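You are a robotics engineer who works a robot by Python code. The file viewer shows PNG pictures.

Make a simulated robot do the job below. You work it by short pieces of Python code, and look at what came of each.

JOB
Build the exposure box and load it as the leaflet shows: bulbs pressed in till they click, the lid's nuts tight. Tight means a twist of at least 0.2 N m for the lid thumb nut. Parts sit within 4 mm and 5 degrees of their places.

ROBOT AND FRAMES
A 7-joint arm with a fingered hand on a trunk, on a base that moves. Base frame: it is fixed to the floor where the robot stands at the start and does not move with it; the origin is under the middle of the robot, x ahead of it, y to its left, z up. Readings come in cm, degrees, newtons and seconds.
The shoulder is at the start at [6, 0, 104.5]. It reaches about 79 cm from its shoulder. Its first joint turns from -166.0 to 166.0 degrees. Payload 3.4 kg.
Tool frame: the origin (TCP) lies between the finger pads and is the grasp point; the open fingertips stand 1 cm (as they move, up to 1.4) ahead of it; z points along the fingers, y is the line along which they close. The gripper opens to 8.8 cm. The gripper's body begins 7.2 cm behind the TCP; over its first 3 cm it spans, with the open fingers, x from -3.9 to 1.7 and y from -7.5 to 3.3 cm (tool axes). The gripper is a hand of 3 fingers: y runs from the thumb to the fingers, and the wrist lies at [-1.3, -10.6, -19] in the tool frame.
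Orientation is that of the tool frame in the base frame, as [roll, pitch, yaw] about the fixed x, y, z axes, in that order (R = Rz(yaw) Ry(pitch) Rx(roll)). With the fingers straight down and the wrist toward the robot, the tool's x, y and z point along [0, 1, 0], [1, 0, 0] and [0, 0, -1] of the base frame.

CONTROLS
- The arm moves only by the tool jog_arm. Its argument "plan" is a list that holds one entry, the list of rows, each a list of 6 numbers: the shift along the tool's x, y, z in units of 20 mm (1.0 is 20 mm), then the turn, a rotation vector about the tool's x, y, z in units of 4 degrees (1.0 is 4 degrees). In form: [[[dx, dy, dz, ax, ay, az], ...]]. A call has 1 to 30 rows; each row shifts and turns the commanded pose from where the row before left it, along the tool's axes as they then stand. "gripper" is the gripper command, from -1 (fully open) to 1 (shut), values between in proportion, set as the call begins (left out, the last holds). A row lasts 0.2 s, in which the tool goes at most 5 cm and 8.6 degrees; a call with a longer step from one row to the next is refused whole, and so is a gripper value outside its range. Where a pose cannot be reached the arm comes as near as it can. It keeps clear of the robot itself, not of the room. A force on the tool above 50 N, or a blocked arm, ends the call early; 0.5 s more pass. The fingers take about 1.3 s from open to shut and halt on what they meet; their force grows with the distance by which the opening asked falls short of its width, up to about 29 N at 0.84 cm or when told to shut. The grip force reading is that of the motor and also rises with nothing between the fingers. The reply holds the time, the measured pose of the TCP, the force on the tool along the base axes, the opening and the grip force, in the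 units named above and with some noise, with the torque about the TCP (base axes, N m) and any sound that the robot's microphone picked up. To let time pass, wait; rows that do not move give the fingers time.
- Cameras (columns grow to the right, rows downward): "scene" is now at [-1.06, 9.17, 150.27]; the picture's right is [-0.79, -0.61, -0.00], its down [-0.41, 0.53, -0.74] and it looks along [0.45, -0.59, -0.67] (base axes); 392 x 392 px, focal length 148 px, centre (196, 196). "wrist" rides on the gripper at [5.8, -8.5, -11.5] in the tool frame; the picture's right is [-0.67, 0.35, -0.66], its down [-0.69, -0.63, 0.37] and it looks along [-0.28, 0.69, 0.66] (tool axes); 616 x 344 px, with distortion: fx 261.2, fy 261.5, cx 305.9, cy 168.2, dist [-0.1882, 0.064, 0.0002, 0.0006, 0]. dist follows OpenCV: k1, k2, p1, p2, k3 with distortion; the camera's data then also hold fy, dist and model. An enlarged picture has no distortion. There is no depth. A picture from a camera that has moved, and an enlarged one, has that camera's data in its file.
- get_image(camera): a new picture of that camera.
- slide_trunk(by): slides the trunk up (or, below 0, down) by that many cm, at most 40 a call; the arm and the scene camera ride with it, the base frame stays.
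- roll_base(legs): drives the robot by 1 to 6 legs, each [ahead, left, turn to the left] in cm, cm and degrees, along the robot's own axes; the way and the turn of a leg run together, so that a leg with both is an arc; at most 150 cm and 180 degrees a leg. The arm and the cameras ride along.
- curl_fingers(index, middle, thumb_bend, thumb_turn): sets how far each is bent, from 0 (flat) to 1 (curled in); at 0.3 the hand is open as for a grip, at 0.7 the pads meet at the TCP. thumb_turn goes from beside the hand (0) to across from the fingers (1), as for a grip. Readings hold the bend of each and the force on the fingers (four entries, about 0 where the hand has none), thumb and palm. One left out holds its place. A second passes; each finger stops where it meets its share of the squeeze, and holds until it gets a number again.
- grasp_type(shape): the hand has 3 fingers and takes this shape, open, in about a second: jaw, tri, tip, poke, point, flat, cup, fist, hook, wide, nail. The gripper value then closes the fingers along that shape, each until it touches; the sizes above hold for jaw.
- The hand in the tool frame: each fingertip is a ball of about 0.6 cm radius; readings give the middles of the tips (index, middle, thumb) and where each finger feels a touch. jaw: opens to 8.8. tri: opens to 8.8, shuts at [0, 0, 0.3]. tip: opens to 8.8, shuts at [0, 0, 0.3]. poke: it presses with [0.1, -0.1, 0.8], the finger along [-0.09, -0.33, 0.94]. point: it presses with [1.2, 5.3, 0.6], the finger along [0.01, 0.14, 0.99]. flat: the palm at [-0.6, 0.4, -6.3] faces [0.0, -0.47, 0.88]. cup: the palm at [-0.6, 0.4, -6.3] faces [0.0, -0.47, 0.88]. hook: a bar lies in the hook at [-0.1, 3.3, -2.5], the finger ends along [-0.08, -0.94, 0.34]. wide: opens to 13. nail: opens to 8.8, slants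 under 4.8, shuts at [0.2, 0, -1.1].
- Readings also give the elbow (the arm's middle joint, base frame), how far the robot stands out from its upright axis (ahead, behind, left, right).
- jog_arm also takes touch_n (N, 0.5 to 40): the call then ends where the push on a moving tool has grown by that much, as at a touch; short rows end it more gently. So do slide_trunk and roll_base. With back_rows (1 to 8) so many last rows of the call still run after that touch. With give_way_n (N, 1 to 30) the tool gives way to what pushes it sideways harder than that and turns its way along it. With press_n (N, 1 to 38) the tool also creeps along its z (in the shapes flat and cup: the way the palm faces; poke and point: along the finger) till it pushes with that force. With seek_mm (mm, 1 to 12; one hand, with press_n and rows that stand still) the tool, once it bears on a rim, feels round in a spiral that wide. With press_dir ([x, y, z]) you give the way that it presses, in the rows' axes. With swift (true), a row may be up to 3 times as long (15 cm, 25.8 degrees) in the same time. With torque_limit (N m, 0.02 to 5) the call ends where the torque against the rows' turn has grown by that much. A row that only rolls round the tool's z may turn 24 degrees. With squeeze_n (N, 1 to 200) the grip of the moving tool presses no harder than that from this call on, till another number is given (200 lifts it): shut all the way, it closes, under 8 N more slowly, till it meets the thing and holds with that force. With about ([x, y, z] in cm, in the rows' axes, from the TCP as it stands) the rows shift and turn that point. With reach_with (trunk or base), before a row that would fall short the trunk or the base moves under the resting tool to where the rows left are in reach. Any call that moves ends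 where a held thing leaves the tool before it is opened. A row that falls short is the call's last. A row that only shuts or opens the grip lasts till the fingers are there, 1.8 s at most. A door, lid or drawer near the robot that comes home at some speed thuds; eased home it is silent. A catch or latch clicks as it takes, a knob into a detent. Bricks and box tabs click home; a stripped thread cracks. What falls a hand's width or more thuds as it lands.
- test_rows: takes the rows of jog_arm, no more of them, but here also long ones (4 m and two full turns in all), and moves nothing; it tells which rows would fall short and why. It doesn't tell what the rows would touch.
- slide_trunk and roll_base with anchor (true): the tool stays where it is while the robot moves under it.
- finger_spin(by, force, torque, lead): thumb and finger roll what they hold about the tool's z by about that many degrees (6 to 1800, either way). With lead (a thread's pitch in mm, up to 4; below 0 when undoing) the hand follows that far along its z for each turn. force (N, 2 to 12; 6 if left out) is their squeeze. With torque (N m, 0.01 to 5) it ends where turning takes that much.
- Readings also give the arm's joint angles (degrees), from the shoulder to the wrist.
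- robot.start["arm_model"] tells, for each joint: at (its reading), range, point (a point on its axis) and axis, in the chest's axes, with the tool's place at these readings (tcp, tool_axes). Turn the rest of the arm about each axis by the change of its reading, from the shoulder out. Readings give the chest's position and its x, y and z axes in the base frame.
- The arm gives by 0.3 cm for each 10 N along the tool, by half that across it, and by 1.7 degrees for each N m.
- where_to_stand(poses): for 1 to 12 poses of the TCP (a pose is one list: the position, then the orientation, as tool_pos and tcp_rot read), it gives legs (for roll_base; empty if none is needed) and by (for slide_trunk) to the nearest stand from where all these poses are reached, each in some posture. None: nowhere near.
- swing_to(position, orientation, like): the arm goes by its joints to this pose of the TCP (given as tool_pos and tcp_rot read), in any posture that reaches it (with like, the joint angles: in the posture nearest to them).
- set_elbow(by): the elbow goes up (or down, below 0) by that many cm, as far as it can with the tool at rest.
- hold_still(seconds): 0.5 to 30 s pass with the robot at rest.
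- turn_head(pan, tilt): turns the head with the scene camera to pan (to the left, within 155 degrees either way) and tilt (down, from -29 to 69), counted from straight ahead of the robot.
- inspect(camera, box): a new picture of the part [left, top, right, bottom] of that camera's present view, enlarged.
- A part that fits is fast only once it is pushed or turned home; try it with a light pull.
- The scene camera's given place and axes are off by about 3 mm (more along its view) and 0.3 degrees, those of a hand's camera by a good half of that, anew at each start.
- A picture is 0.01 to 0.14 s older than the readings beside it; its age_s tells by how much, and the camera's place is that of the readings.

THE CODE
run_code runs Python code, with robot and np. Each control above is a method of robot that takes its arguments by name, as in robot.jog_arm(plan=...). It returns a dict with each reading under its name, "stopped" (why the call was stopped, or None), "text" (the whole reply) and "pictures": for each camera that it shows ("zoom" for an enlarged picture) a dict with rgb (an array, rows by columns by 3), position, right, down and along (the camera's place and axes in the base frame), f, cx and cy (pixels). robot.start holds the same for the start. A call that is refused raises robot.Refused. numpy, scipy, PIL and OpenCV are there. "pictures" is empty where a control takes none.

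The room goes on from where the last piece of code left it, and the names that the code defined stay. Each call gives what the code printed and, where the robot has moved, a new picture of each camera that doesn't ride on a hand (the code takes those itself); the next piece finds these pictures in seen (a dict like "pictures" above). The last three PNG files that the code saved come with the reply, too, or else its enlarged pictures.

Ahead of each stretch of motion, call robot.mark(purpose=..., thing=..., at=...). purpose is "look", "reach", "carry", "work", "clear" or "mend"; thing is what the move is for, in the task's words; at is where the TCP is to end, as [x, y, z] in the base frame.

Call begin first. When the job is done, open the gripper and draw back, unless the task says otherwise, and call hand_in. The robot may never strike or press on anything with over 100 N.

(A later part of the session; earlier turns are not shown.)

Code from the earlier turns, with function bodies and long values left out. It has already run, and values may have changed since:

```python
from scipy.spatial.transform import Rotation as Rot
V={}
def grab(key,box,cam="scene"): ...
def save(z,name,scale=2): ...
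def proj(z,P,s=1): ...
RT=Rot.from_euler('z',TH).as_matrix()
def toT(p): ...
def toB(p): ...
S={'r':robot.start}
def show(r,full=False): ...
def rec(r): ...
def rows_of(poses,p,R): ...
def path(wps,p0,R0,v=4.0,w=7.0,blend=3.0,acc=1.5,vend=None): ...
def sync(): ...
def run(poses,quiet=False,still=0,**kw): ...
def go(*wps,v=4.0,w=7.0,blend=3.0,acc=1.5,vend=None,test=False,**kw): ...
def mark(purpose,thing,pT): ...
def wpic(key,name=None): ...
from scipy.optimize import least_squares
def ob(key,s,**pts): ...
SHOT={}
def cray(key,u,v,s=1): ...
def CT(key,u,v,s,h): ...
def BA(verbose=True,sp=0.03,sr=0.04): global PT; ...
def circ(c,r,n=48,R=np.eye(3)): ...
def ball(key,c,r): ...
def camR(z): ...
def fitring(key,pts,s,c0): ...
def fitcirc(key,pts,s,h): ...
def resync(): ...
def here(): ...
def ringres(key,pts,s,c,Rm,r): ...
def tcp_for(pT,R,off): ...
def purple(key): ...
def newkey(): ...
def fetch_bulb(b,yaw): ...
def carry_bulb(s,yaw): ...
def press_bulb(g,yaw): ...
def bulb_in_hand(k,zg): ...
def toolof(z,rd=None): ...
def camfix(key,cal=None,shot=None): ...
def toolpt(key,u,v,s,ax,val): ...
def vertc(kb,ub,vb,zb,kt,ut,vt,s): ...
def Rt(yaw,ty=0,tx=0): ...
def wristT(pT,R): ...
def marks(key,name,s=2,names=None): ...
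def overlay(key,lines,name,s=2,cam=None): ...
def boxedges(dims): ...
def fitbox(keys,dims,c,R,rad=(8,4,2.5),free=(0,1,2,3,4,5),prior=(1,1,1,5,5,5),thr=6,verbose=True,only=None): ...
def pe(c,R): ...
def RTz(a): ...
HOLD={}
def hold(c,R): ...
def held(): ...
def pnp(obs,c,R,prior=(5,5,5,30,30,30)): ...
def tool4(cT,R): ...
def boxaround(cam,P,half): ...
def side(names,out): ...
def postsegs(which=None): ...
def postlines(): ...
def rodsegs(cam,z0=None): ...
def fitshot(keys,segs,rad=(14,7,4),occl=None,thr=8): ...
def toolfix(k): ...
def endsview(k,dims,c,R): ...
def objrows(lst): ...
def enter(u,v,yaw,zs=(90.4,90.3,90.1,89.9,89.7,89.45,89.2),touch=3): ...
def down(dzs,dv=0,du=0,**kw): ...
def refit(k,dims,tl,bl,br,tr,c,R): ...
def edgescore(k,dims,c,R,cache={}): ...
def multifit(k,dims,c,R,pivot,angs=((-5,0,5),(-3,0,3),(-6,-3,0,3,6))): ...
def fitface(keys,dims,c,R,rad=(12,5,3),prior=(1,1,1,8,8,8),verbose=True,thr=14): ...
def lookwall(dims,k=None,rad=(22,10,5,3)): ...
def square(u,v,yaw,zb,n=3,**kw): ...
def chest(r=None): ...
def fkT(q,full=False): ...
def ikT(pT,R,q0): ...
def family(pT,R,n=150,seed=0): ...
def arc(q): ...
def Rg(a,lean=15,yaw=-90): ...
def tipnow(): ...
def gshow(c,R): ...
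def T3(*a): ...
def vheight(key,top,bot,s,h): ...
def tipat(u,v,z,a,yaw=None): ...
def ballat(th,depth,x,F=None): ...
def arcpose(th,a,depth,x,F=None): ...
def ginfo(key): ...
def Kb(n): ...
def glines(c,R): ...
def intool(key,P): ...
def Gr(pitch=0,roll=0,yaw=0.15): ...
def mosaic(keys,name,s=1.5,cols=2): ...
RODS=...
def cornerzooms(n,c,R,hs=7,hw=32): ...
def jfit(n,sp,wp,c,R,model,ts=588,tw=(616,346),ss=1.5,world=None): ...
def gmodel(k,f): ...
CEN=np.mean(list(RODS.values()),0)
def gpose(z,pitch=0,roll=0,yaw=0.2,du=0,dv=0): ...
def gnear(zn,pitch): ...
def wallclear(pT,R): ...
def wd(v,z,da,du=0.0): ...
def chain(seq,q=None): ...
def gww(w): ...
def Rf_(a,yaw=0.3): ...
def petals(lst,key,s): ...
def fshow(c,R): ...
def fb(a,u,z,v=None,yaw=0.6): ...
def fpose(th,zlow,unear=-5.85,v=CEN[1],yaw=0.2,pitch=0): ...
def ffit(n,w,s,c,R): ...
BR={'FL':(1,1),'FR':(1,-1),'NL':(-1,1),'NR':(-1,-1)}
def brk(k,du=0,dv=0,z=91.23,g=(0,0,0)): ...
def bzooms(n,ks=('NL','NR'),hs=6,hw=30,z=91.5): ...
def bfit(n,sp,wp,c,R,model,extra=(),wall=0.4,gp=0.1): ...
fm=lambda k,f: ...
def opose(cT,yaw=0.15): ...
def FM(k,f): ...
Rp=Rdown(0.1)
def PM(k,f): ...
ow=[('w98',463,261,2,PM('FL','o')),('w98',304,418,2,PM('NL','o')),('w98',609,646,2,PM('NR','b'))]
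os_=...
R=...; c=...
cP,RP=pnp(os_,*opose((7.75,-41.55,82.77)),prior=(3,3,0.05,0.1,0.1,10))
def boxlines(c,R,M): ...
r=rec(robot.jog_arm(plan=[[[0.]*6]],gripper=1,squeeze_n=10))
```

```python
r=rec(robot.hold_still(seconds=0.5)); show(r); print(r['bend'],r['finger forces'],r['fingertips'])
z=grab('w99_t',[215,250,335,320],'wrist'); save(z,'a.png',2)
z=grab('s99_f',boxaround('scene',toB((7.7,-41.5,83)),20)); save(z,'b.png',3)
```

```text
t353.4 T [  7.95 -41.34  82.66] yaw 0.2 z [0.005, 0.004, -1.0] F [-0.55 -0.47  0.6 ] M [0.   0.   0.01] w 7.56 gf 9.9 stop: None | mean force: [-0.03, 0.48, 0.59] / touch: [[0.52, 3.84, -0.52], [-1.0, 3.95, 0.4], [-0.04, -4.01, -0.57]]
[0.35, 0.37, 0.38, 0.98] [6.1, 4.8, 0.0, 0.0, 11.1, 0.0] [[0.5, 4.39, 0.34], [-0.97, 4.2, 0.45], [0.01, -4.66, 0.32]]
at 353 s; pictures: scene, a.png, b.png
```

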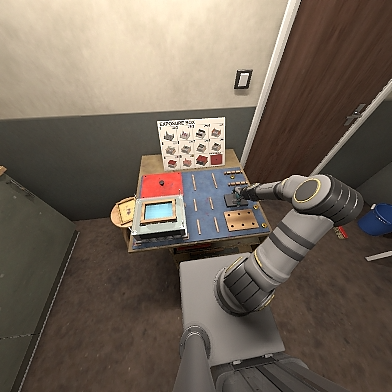

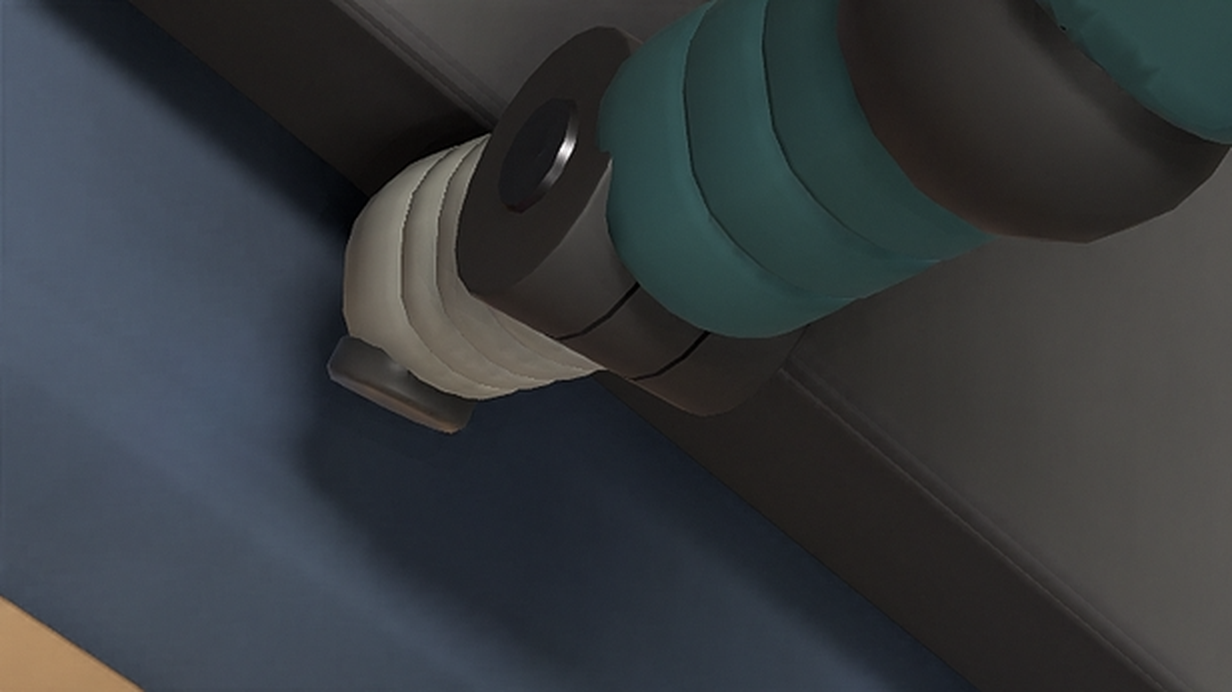

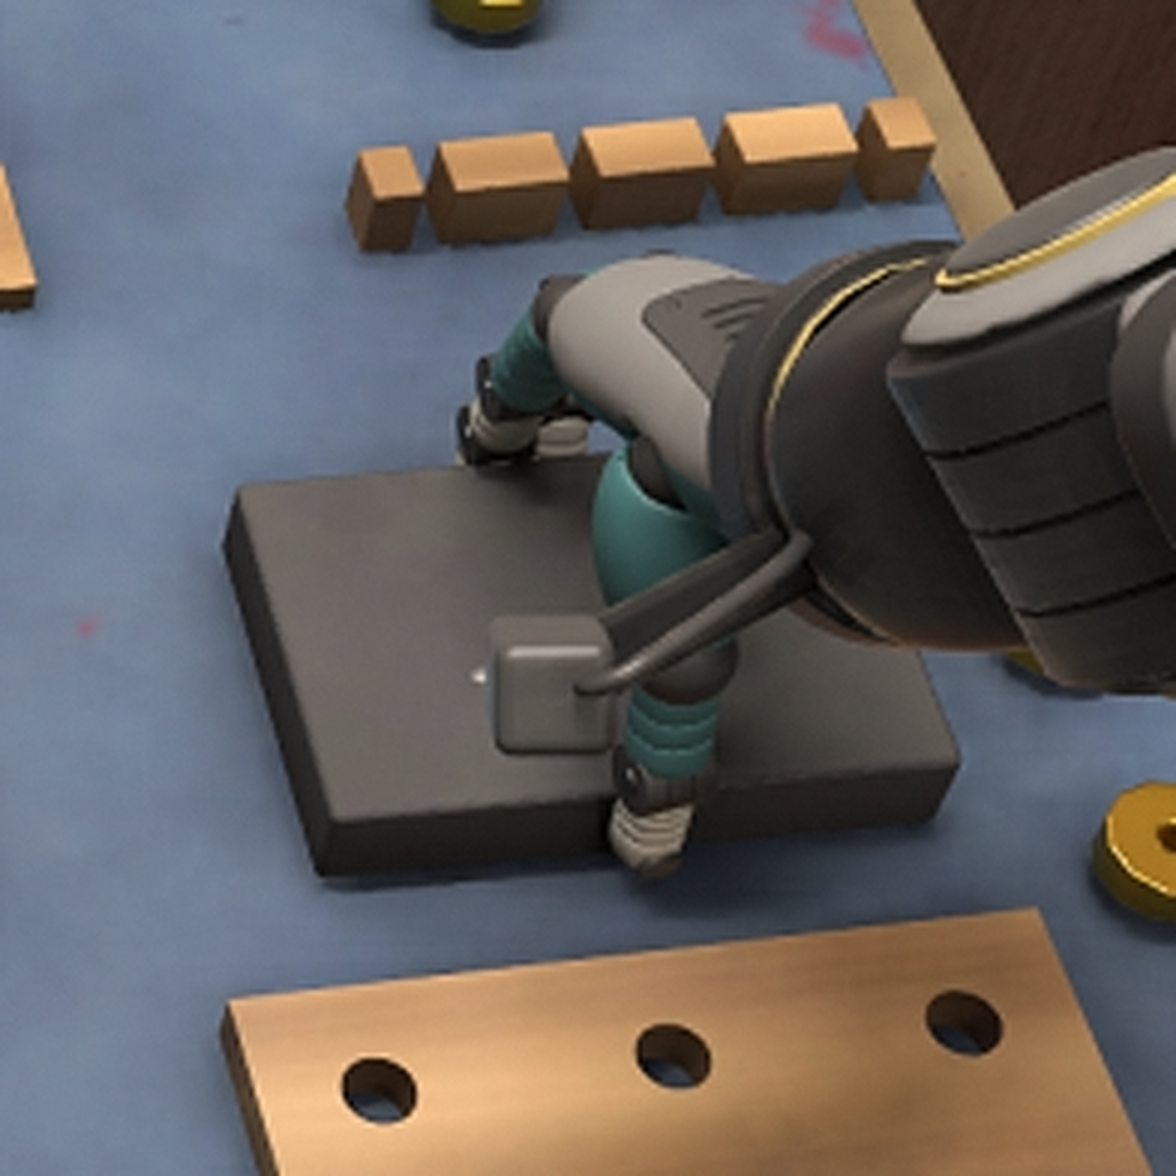

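```python
resync(); p=here(); hold(cP,RP)
mark('carry','foam pad',p+np.array([0,0,4]))
r=go((p+np.array([0,0.3,4]),S['R']),v=1.0,acc=0.4,still=2); print(r['bend'],r['finger forces'],r['fingertips'])
wpic('w100'); overlay('w100',boxlines(*held(),PM),'a.png',2); z=grab('s100_f',boxaround('scene',held()[0],20)); save(z,'b.png',3)
```

```text
t355.4 T [  7.91 -41.06  86.43] yaw 0.2 z [0.003, 0.004, -1.0] F [-0.43  0.46 -1.3 ] M [-0.02 -0.02  0.02] w 7.5 gf 10.3 stop: None | mean force: [-0.17, 0.21, -0.03] / touch: [[0.59, 3.95, -0.47], [-0.92, 3.79, 0.34], [0.0, -4.18, -0.35]] / joints allow a turn about the tool's z of: [10.0, -180.0]
[0.35, 0.37, 0.37, 0.98] [6.0, 4.9, 0.0, 0.1, 11.0, 0.0] [[0.5, 4.39, 0.34], [-0.86, 4.19, 0.4], [0.01, -4.66, 0.32]]
at 355 s; pictures: scene, a.png, b.png
```

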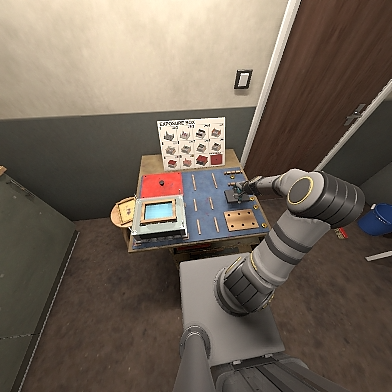

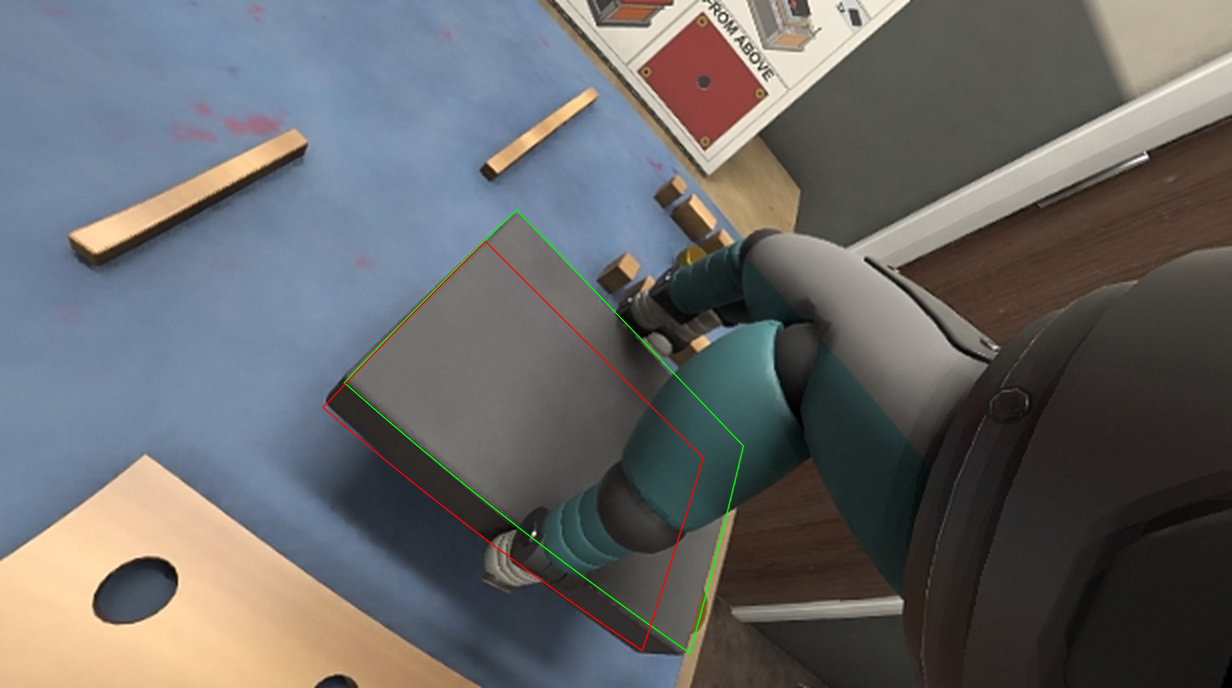

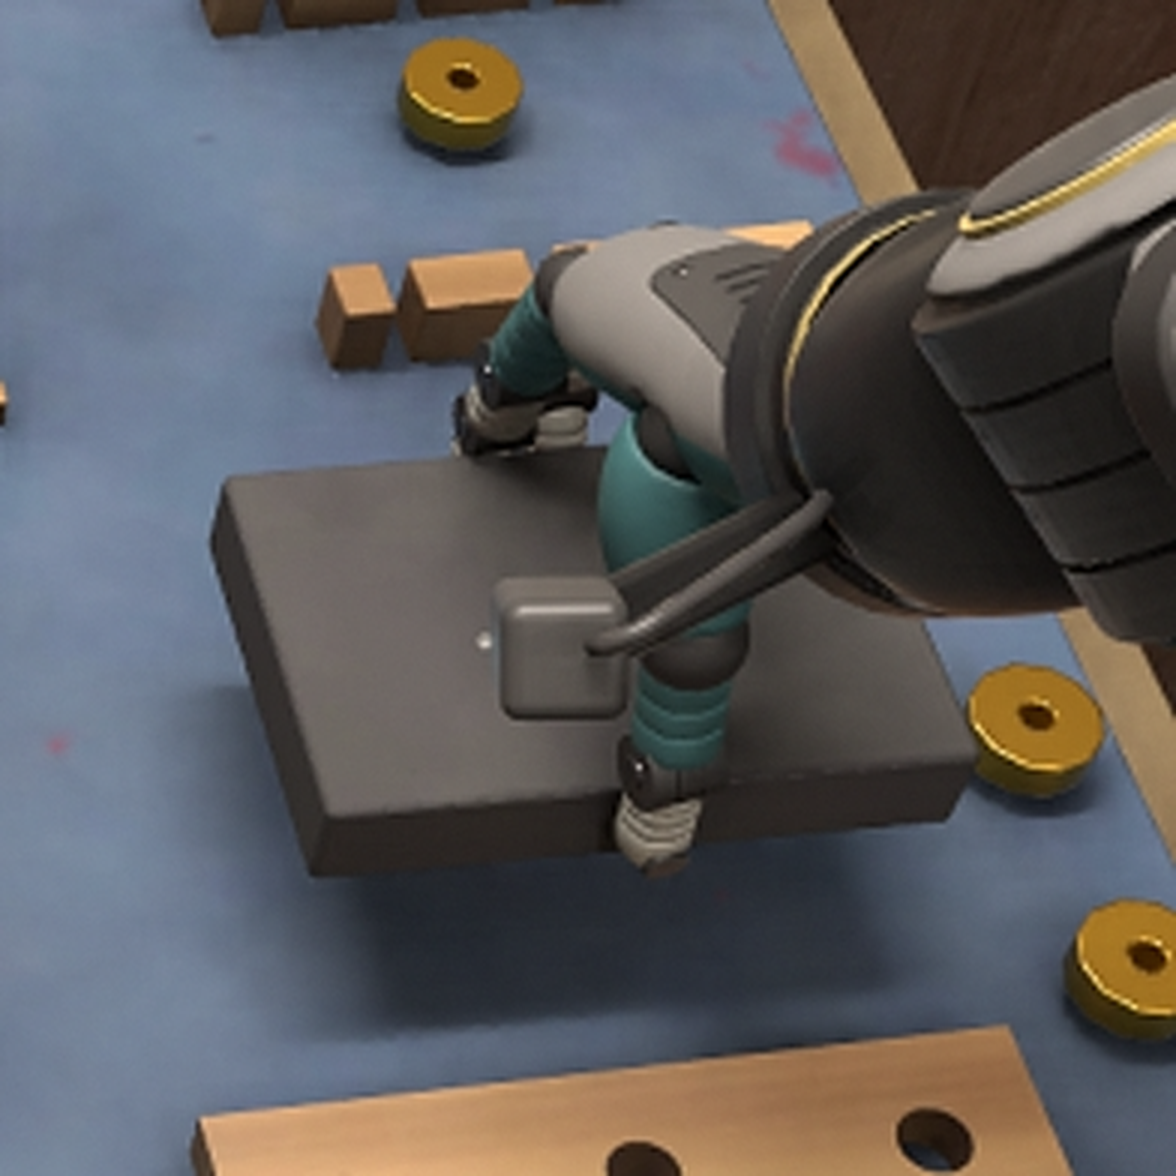

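```python
o=[('w100',517,211,2,PM('FL','o')),('w100',340,380,2,PM('NL','o')),('w100',324,402,2,PM('NL','b')),('w100',689,655,2,PM('NR','o')),('w100',640,653,2,PM('NR','b')),
('s100_f',226,476,3,PM('FL','o')),('s100_f',326,816,3,PM('NL','o')),('s100_f',979,755,3,PM('NR','o')),('s100_f',312,878,3,PM('NL','b')),('s100_f',948,819,3,PM('NR','b'))]
c,R=pnp(o,*held(),prior=(3,3,3,10,10,10)); print(toT(c).round(2),Rot.from_matrix(RT.T@R).as_euler('ZXY',degrees=True).round(1))
p0,R0=S['p'].copy(),S['R'].copy(); toolfix('w100'); hold(c,R); S['p'],S['R']=p0,R0; print(HOLD['c'].round(2))
FC=np.array([-0.46,-0.63]); Rb=Gr(0,0,0.25)
seq=[tool4((6.5,-36,95.5),Rb),tool4((2.5,-20,99),Rb),tool4((FC[0],-4,98.6),Rb),tool4((*FC,95.2),Rb)]
chain(seq)
mark('carry','foam pad',seq[-1][0])
r=go(*seq,v=3.0,w=4,acc=0.6,blend=3.5,still=2); print(r['bend'],r['finger forces'],r['fingertips'])
wpic('w101','a.png'); z=grab('s101_f',boxaround('scene',toB((CEN[0],CEN[1],93)),20)); save(z,'b.png',3)
```

```text
pnp res 1.38
[  7.76 -41.19  86.75] [-0.8 -0.5 -0.3]
[-0.11 -0.12 -0.33]
[  6.6 -35.9  95.2] [ 51.   4.  32. 124.  32.  20. -47.] e 0.00 wrist [ -3.9 -37.7 114.2] elbow [-29. -30. 130.]
[  2.6 -19.9  98.7] [ 45. -19.  51. 133.  26.  24. -12.] e 0.00 wrist [ -7.9 -21.7 117.7] elbow [-37. -21. 130.]
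[-0.3 -3.9 98.3] [ 54. -35.  82. 122.  28.  32.  17.] e 0.00 wrist [-10.9  -5.7 117.3] elbow [-40. -13. 126.]
[-0.3 -0.5 94.9] [ 62. -39.  94. 119.  32.  29.  20.] e 0.01 wrist [-10.9  -2.3 113.9] elbow [-39. -11. 125.]
t360.7 T [-0.47 -0.53 94.61] yaw 1.1 z [-0.005, 0.009, -1.0] F [0.5  0.12 0.3 ] M [0.01 0.04 0.01] w 7.69 gf 9.9 stop: None | mean force: [0.12, -0.1, 0.07] / touch: [[0.63, 3.74, -0.32], [-0.96, 3.75, 0.35], [0.05, -4.19, -0.49]] / joints allow a turn about the tool's z of: [0.0, -30.0]
[0.35, 0.38, 0.35, 0.98] [6.2, 4.2, 0.1, 0.0, 10.4, 0.0] [[0.53, 4.3, 0.46], [-0.86, 4.19, 0.4], [-0.06, -4.7, 0.2]]
at 361 s; pictures: scene, a.png, b.png
```

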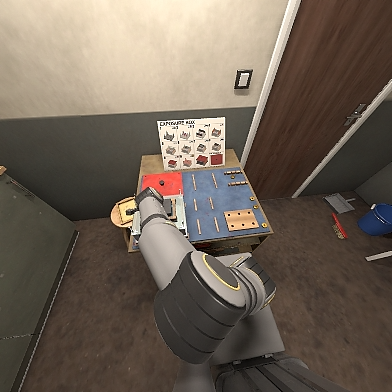

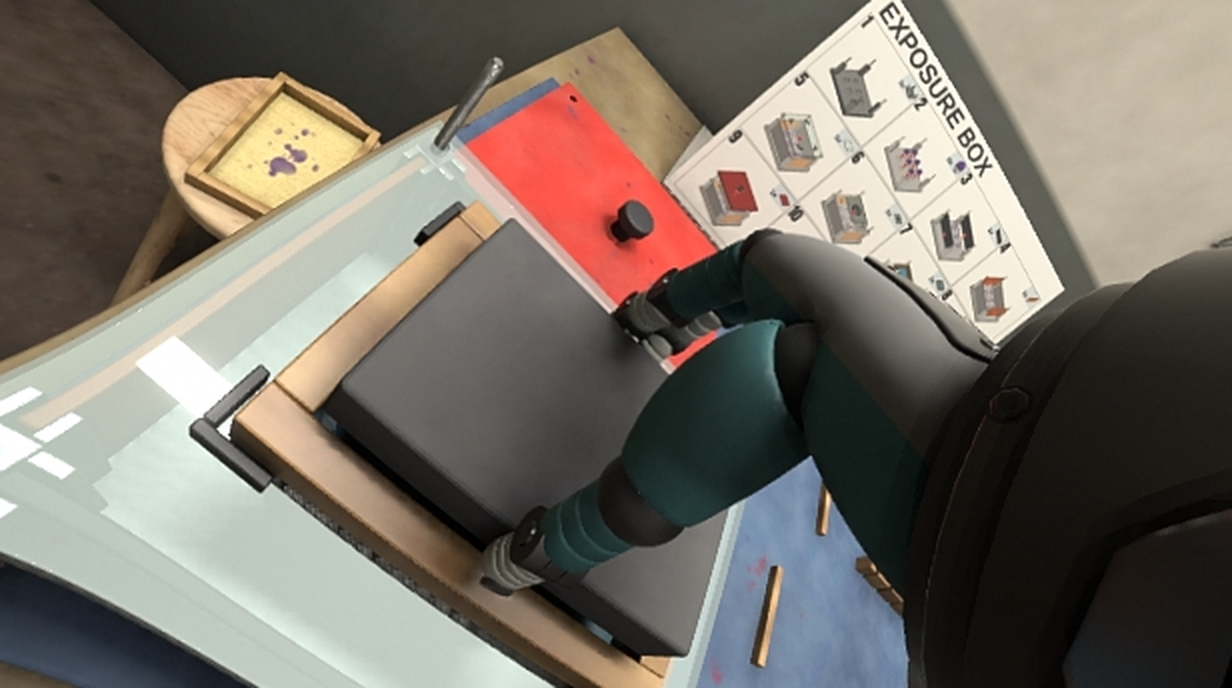

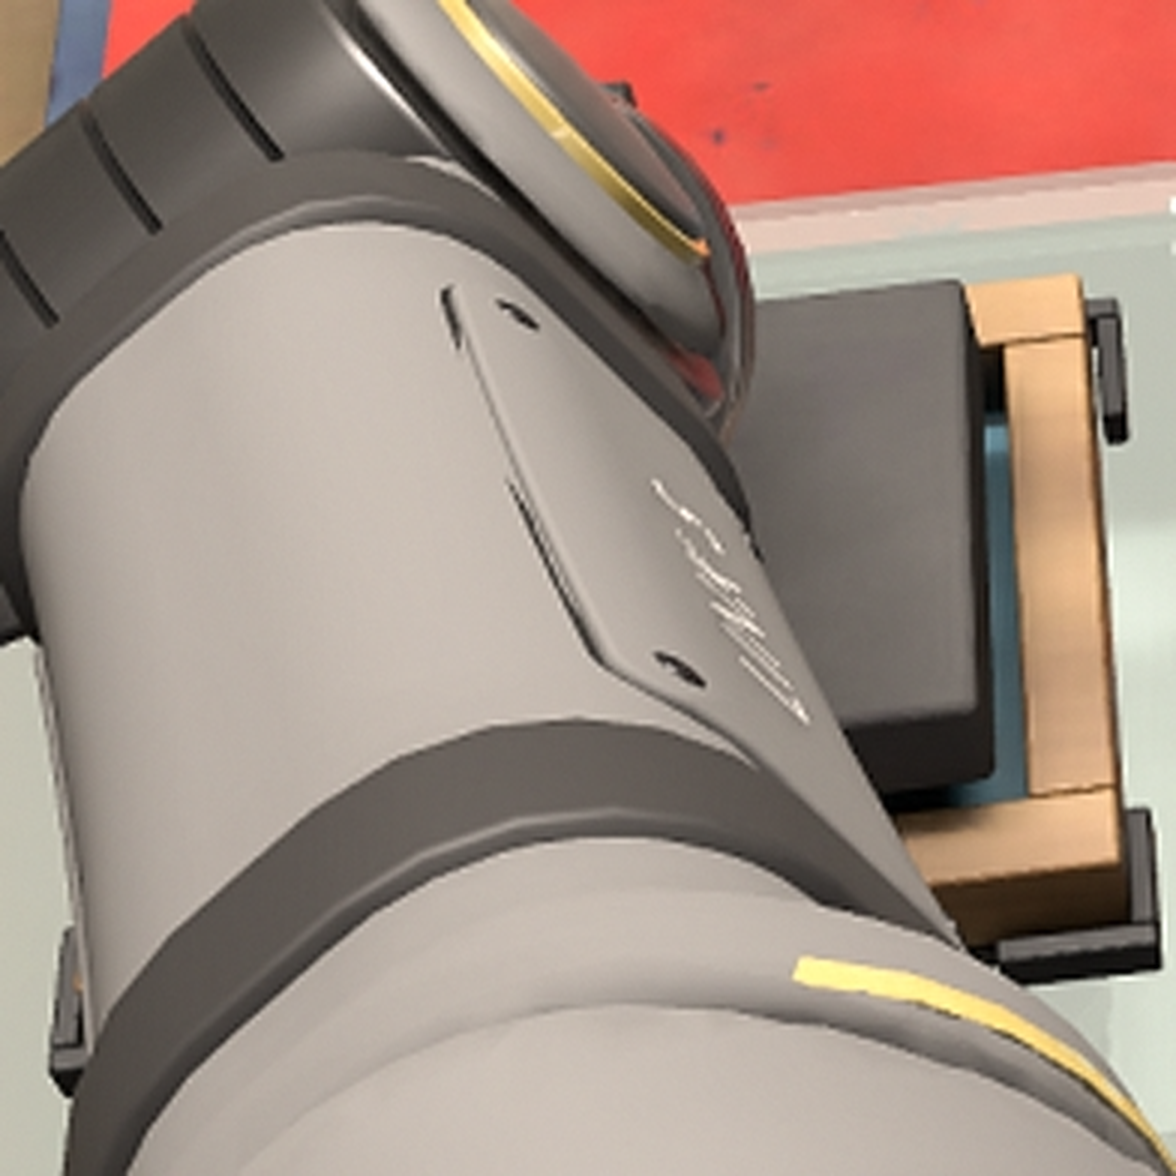

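```python
print(S['r']['joint angles'],toT(S['r']['elbow']))
def relfit(n,obs,c,R,world,zp=3):
    """obs: (key,u,v,s,kind,point) kind 'm' moving model point, 'w' world point"""
    def pose(x): return c+R@x[:3],R@Rot.from_rotvec(x[3:6],degrees=True).as_matrix()
    def res(x):
        cc,RR=pose(x); sh={f's{n}':x[6:12],f'w{n}':x[12:18]}
        out=[(proj(camfix(k,None,sh),cc+RR@np.array(P) if kind=='m' else P)[0]-np.array([u,v])/s)/(0.6 if k==f'w{n}' else 1.0) for k,u,v,s,kind,P in obs]
        return np.concatenate(out+[x[:6]/np.array([3,3,zp,10,10,10]),x[6:18]/np.array([.2,.2,.12,.1,.1,.15,.2,.2,.2,.3,.3,.3])])
    o=least_squares(res,np.zeros(18),loss='soft_l1'); SHOT[f's{n}']=o.x[6:12]; SHOT[f'w{n}']=o.x[12:18]
    print('res',[round(float(np.linalg.norm(o.fun[2*i:2*i+2])),1) for i in range(len(obs))],'shots',o.x[6:].round(2))
    cc,RR=pose(o.x); print('centre',toT(cc).round(2),'yaw,pitch,roll',Rot.from_matrix(RT.T@RR).as_euler('ZXY',degrees=True).round(2)); return cc,RR
cF,RF=opose((-0.46,-0.63,92.52),0.25); FW=lambda k,f: cF+RF@np.array(FM(k,f)); GG=(0.04,-0.1,0.05)
obs=[('w101',513,218,2,'m',PM('FL','o')),('w101',341,381,2,'m',PM('NL','o')),('w101',322,409,2,'m',PM('NL','b')),('w101',689,655,2,'m',PM('NR','o')),('w101',640,655,2,'m',PM('NR','b')),
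('w101',479,201,2,'w',FW('FL','o')),('w101',235,414,2,'w',FW('NL','o')),('w101',312,413,2,'w',FW('NL','i')),('w101',190,424,2,'w',brk('NL',.41,.41,g=GG)),('w101',460,201,2,'w',brk('FL',.41,.41,g=GG)),('w101',497,64,2,'w',toB(RODS['FL'])),
('s101_f',960,281,3,'m',PM('FR','o')),('s101_f',976,710,3,'m',PM('NR','o')),('s101_f',994,775,3,'m',PM('NR','b')),
('s101_f',1081,275,3,'w',FW('FR','o')),('s101_f',1004,345,3,'w',FW('FR','i')),('s101_f',1028,796,3,'w',FW('NR','i')),('s101_f',1121,862,3,'w',FW('NR','o')),('s101_f',1118,299,3,'w',brk('FR',.41,.41,g=GG)),('s101_f',1160,938,3,'w',brk('NR',.41,.41,g=GG))]
c,R=relfit(101,obs,*held(),None)
for k in BR: print(k,toT(c+R@np.array(PM(k,'b'))).round(2),toT(FW(k,'i')).round(2))
```

```text
[64.7, -30.5, 100.8, 118.8, 12.3, 26.5, 35.5] [-36.94 -13.36 126.83]
res [0.7, 0.5, 0.7, 1.0, 0.6, 0.8, 0.8, 0.9, 4.4, 1.0, 1.1, 0.8, 1.8, 1.2, 0.4, 0.2, 1.4, 2.0, 1.6, 1.2] shots [-0.05  0.05 -0.08 -0.   -0.    0.06 -0.13 -0.14 -0.05  0.13 -0.03  0.16]
centre [-0.51 -0.47 94.76] yaw,pitch,roll [ 0.16 -0.99  1.6 ]
FL [ 3.37  5.46 92.54] [ 3.71  5.59 92.52]
FR [ 3.41 -6.46 92.75] [ 3.77 -6.81 92.52]
NL [-4.54  5.44 92.76] [-4.69  5.55 92.52]
NR [-4.51 -6.47 92.97] [-4.63 -6.85 92.52]
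at 361 s; pictures: none, as the robot has not moved
```

```python
toolfix('w101'); hold(c,R); print(here())
A=tool4((*FC,94.7),Gr(-0.3,0.5,0.25)); B=tool4((*FC,93.9),Gr(0,0,0.25)); print(A[0],B[0])
mark('carry','foam pad',B[0])
r=go(A,B,v=0.35,w=2,acc=0.3,blend=0.1,still=2,touch_n=3); print(r['finger forces'],r['joint angles'])
wpic('w102','a.png'); z=grab('s102_f',boxaround('scene',toB((CEN[0],CEN[1],93)),20)); save(z,'b.png',3)
```

```text
[-0.4  -0.32 94.62]
[-0.35 -0.48 94.57] [-0.35 -0.48 93.77]
t362.1 T [-0.21 -0.67 93.78] yaw 1.3 z [0.022, 0.027, -0.999] F [ 0.35 -0.28 -0.5 ] M [-0.03 -0.03  0.02] w 7.69 gf 10.0 stop: None | mean force: [0.61, -0.04, -0.51] / touch: [[0.57, 3.87, -0.37], [-0.89, 3.83, 0.41], [0.1, -4.29, -0.52]] / joints allow a turn about the tool's z of: [0.0, -30.0]
[6.2, 4.2, 0.0, 0.1, 10.5, 0.0] [64.6, -31.1, 101.2, 121.1, 12.9, 22.4, 36.0]
at 362 s; pictures: scene, a.png, b.png
```

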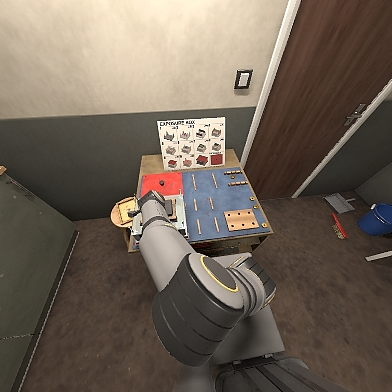

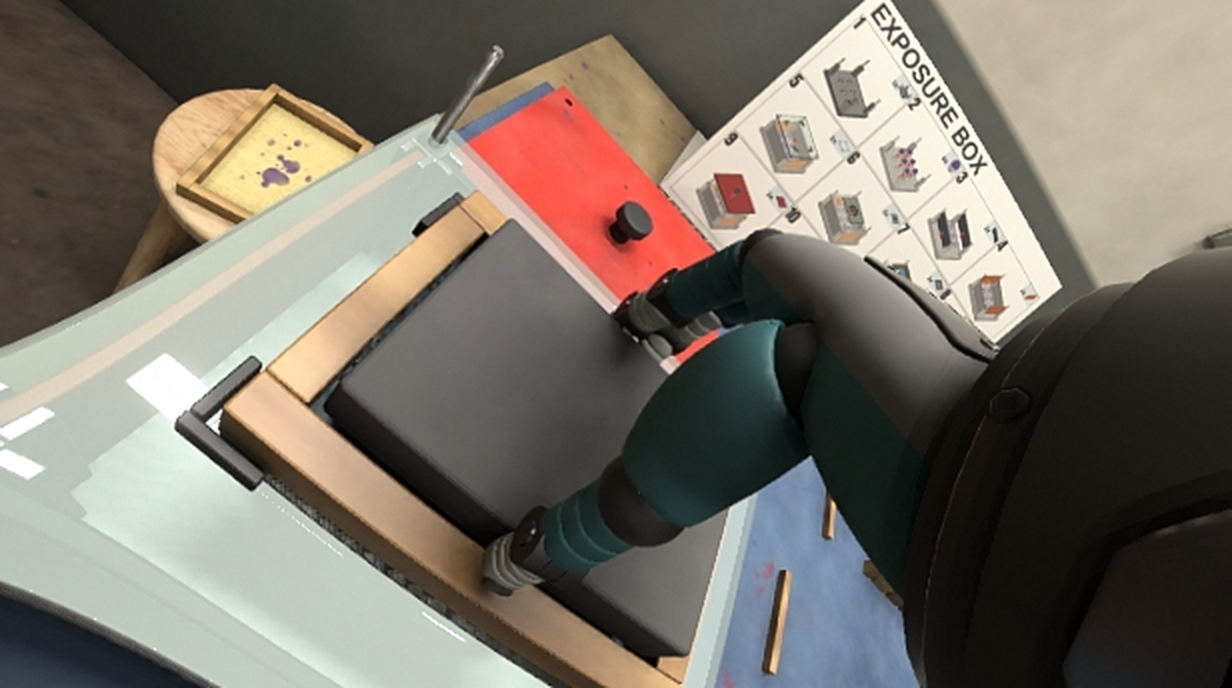

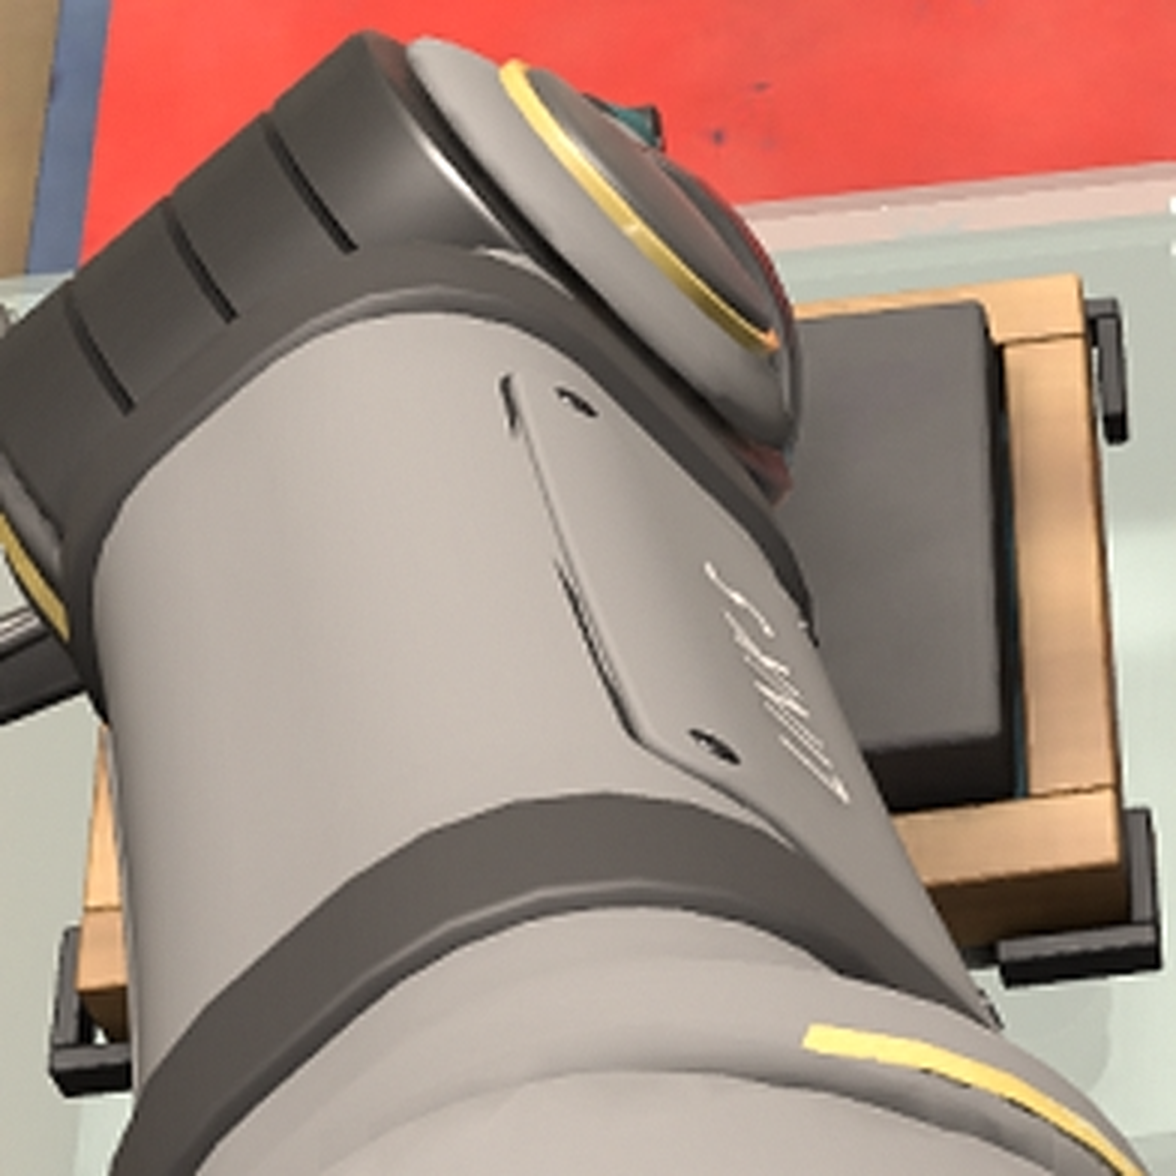

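```python
p=here(); mark('clear','foam pad',p+np.array([2,0,4.5]))
ps=path([(toB(p+np.array([0,0,2.0])),S['R']),(toB(p+np.array([2.5,0,4.5])),S['R'])],S['p'],S['R'],2.0,5,1.5,1.0,None)
r=run([(S['p'],S['R'])]*3+ps,gripper=gww(9.6)); print(r['joint angles'])
wpic('w103','a.png'); z=grab('s103_f',boxaround('scene',toB((CEN[0],CEN[1],93)),24)); save(z,'b.png',3)
z=grab('s103_l',boxaround('scene',toB((24.26,-0.5,83)),20)); save(z,'c.png',3)
```

```text
t365.5 T [ 2.19 -0.66 98.29] yaw 1.2 z [0.022, 0.028, -0.999] F [0.73 0.33 0.4 ] M [-0.02  0.01 -0.01] w 9.57 gf 0.1 stop: None | joints allow a turn about the tool's z of: [110.0, -30.0]
[67.4, -27.3, 99.4, 113.6, 8.8, 29.5, 34.4]
at 366 s; pictures: scene, a.png, b.png, c.png
```

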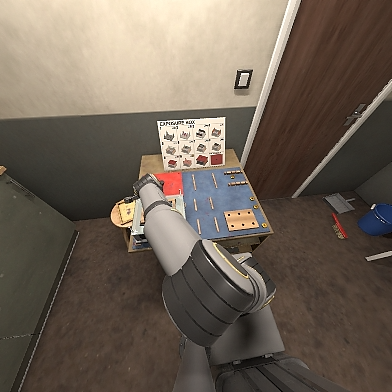

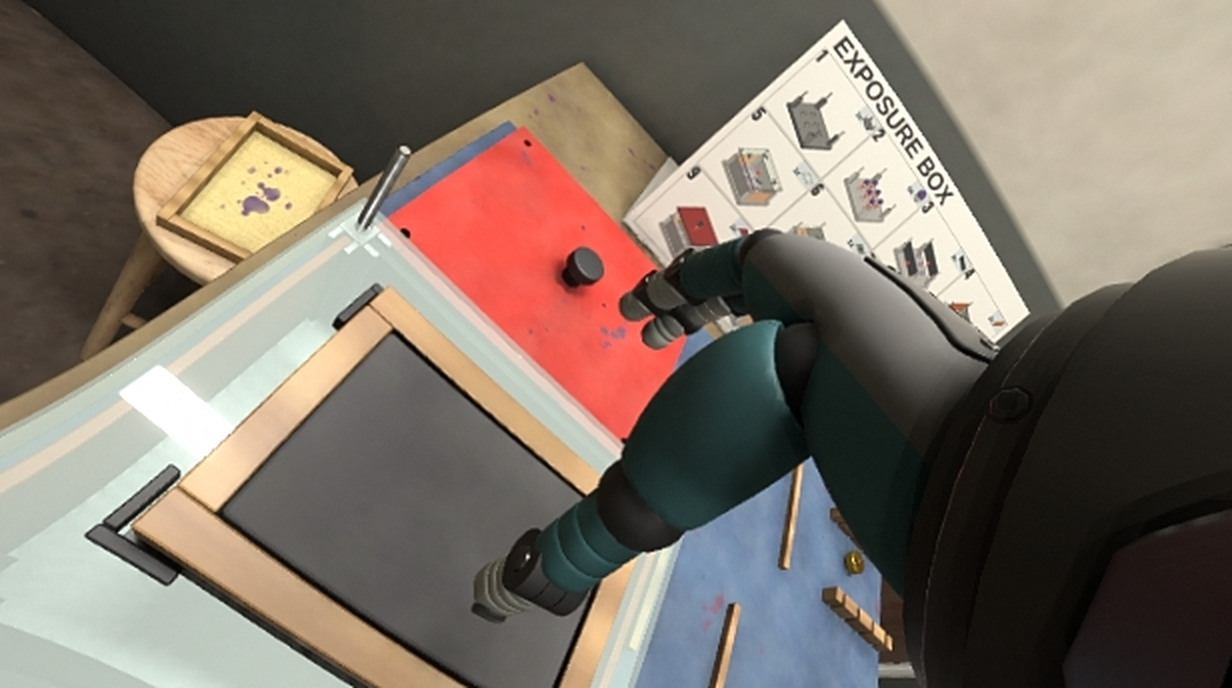

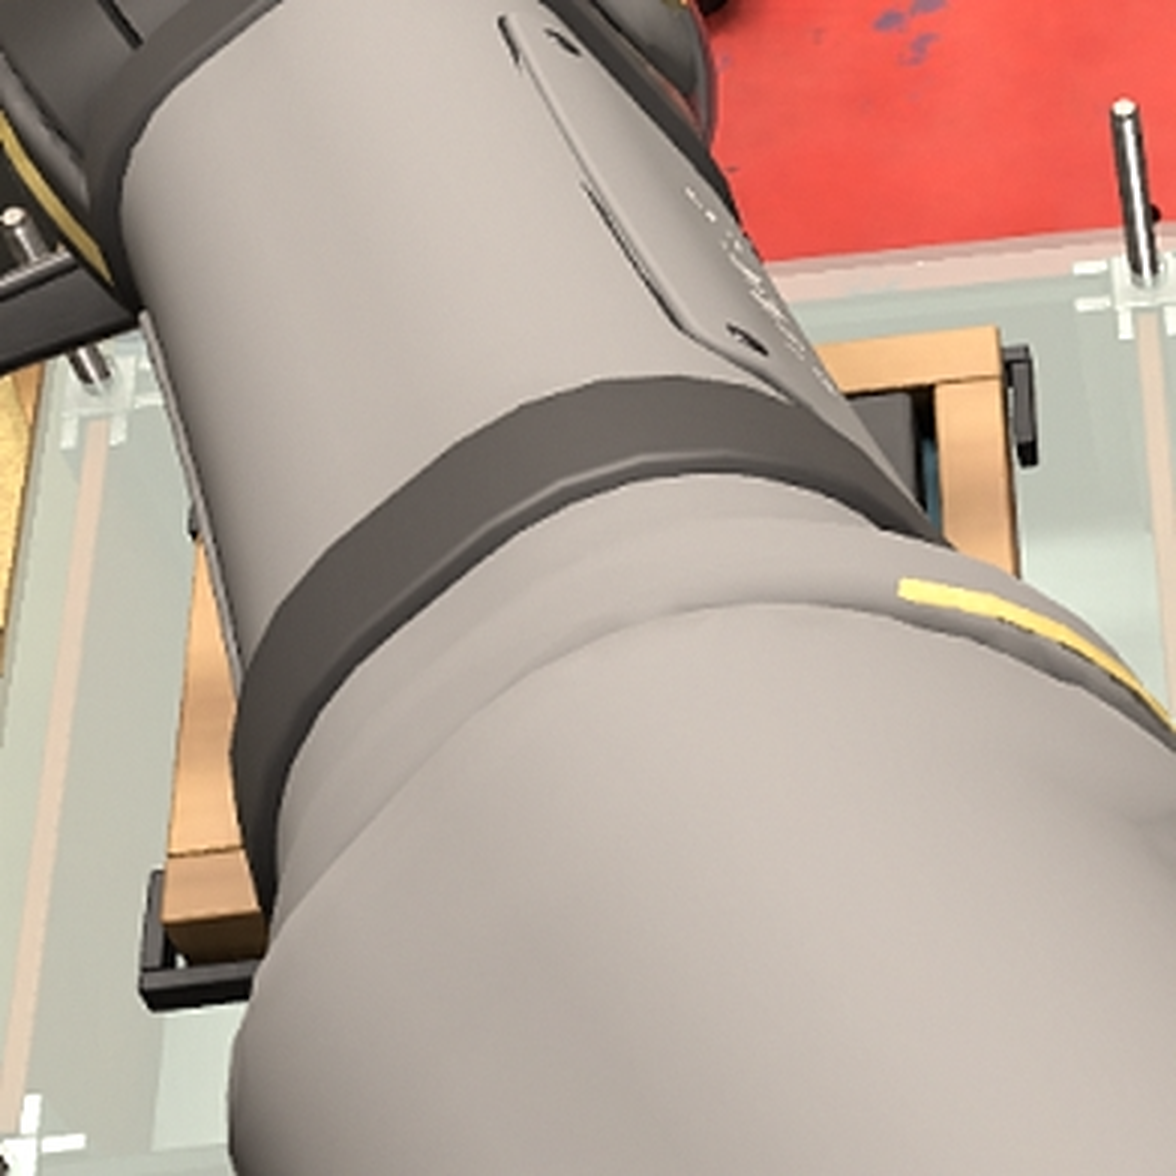

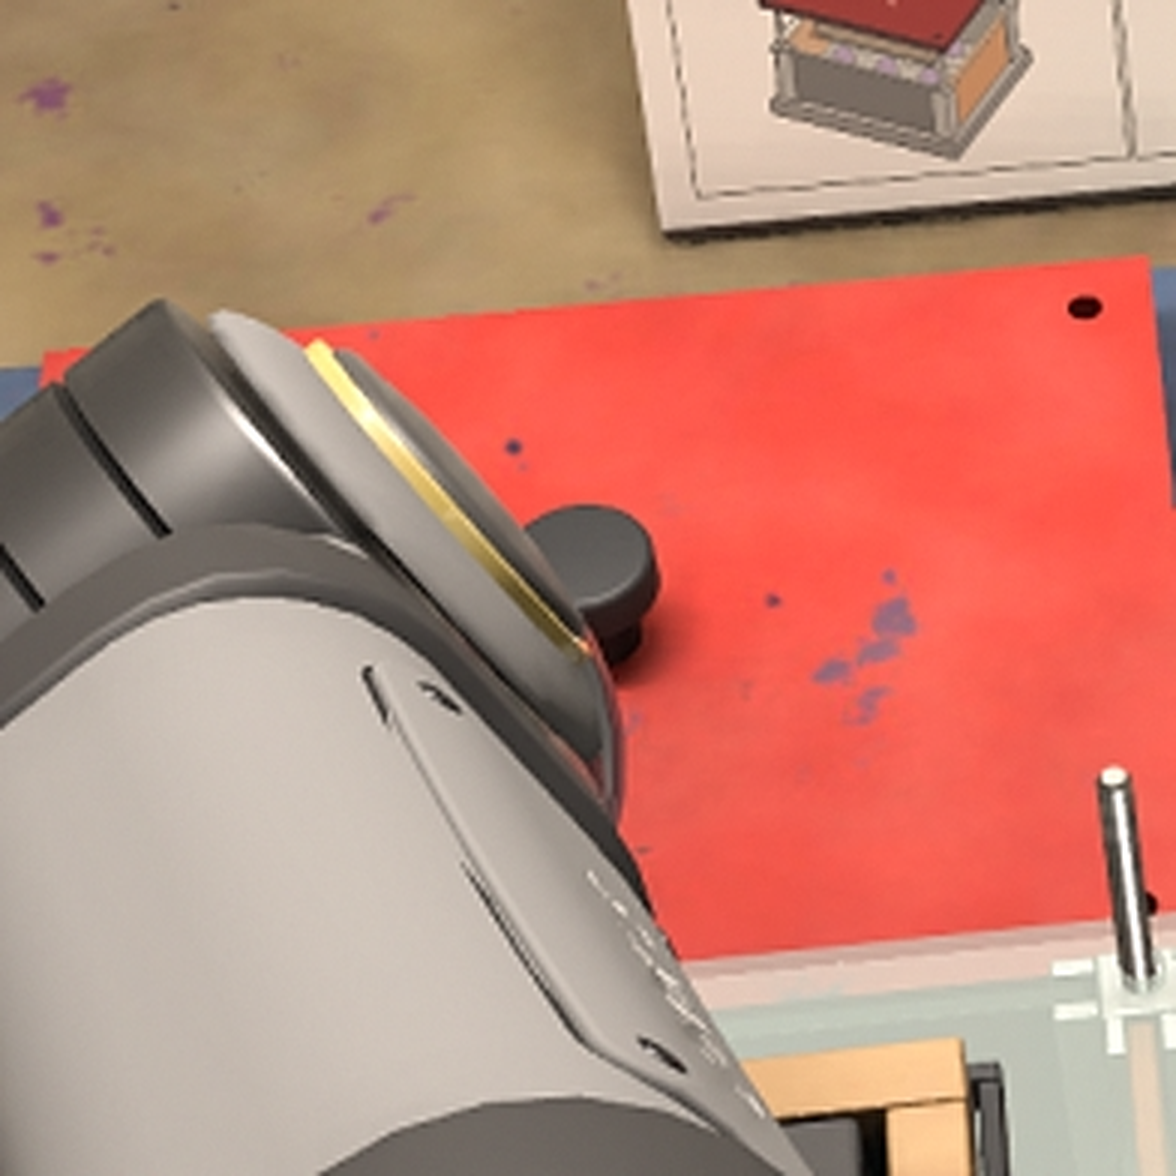

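```python
resync()
for yw in (0,20,35):
    print('yaw',yw)
    chain([((13,-0.6,99),yw/2),((24.26,-0.5,89),yw),((24.26,-0.5,84.6),yw),((24.26,-0.5,99),yw),((-0.56,-0.55,100),yw),((-0.56,-0.55,95.6),yw)])
```

```text
yaw 0
[13.  -0.6 99. ] [105. -38. 122.  87.  19.  38.  22.] e 0.00 wrist [  2.4  -1.9 118. ] elbow [-27. -11. 124.]
[24.3 -0.5 89. ] [132. -64. 136.  54.  29.  39.  19.] e 0.00 wrist [ 13.7  -1.8 108. ] elbow [-16. -10. 114.]
[24.3 -0.5 84.6] [133. -68. 137.  55.  30.  34.  20.] e 0.00 wrist [ 13.7  -1.8 103.6] elbow [-15. -10. 112.]
[24.3 -0.5 99. ] [135. -59. 133.  44.  27.  53.  19.] e 0.00 wrist [ 13.7  -1.8 118. ] elbow [-16. -12. 116.]
[ -0.6  -0.6 100. ] [ 56. -25.  92. 114.   2.  36.  42.] e 0.00 wrist [-11.2  -1.9 119. ] elbow [-37. -16. 128.]
[-0.6 -0.6 95.6] [ 63. -28. 100. 118.   4.  28.  43.] e 0.01 wrist [-11.2  -1.9 114.6] elbow [-37. -14. 127.]
yaw 20
[13.  -0.6 99. ] [110. -33. 129.  89.  21.  34.   9.] e 0.00 wrist [  2.8  -3.7 118. ] elbow [-26. -13. 125.]
[24.3 -0.5 89. ] [140. -59. 147.  57.  39.  34. -15.] e 0.01 wrist [ 14.7  -5.3 108. ] elbow [-15. -13. 115.]
[24.3 -0.5 84.6] [140. -64. 147.  58.  44.  30. -18.] e 0.01 wrist [ 14.7  -5.3 103.6] elbow [-14. -12. 114.]
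[24.3 -0.5 99. ] [139. -55. 139.  48.  39.  49. -10.] e 0.00 wrist [ 14.7  -5.3 118. ] elbow [-15. -14. 118.]
[ -0.6  -0.6 100. ] [ 49. -11.  86. 119.  -2.  27.  22.] e 0.01 wrist [-10.1  -5.4 119. ] elbow [-35. -21. 130.]
[-0.6 -0.6 95.6] [ 67. -14. 104. 122.   2.  19.  21.] e 0.00 wrist [-10.1  -5.4 114.6] elbow [-34. -19. 130.]
yaw 35
[13.  -0.6 99. ] [116. -30. 135.  90.  24.  32.  -3.] e 0.00 wrist [  3.3  -5.  118. ] elbow [-25. -14. 126.]
[24.3 -0.5 89. ] [144. -61. 147.  54.  54.  40. -40.] e 0.01 wrist [ 16.3  -7.6 108. ] elbow [-13. -14. 115.]
[24.3 -0.5 84.6] [144. -66. 147.  55.  60.  37. -44.] e 0.01 wrist [ 16.3  -7.6 103.6] elbow [-13. -14. 113.]
[24.3 -0.5 99. ] [143. -57. 139.  44.  52.  54. -32.] e 0.00 wrist [ 16.3  -7.6 118. ] elbow [-14. -15. 117.]
[ -0.6  -0.6 100. ] [ 70.   3. 108. 119. -10.  25.  10.] e 0.00 wrist [ -8.5  -7.7 119. ] elbow [-31. -26. 131.]
[-0.6 -0.6 95.6] [ 82.  -8. 116. 123.  19.  17. -14.] e 0.00 wrist [ -8.5  -7.7 114.6] elbow [-32. -22. 130.]
at 366 s; pictures: none, as the robot has not moved
```

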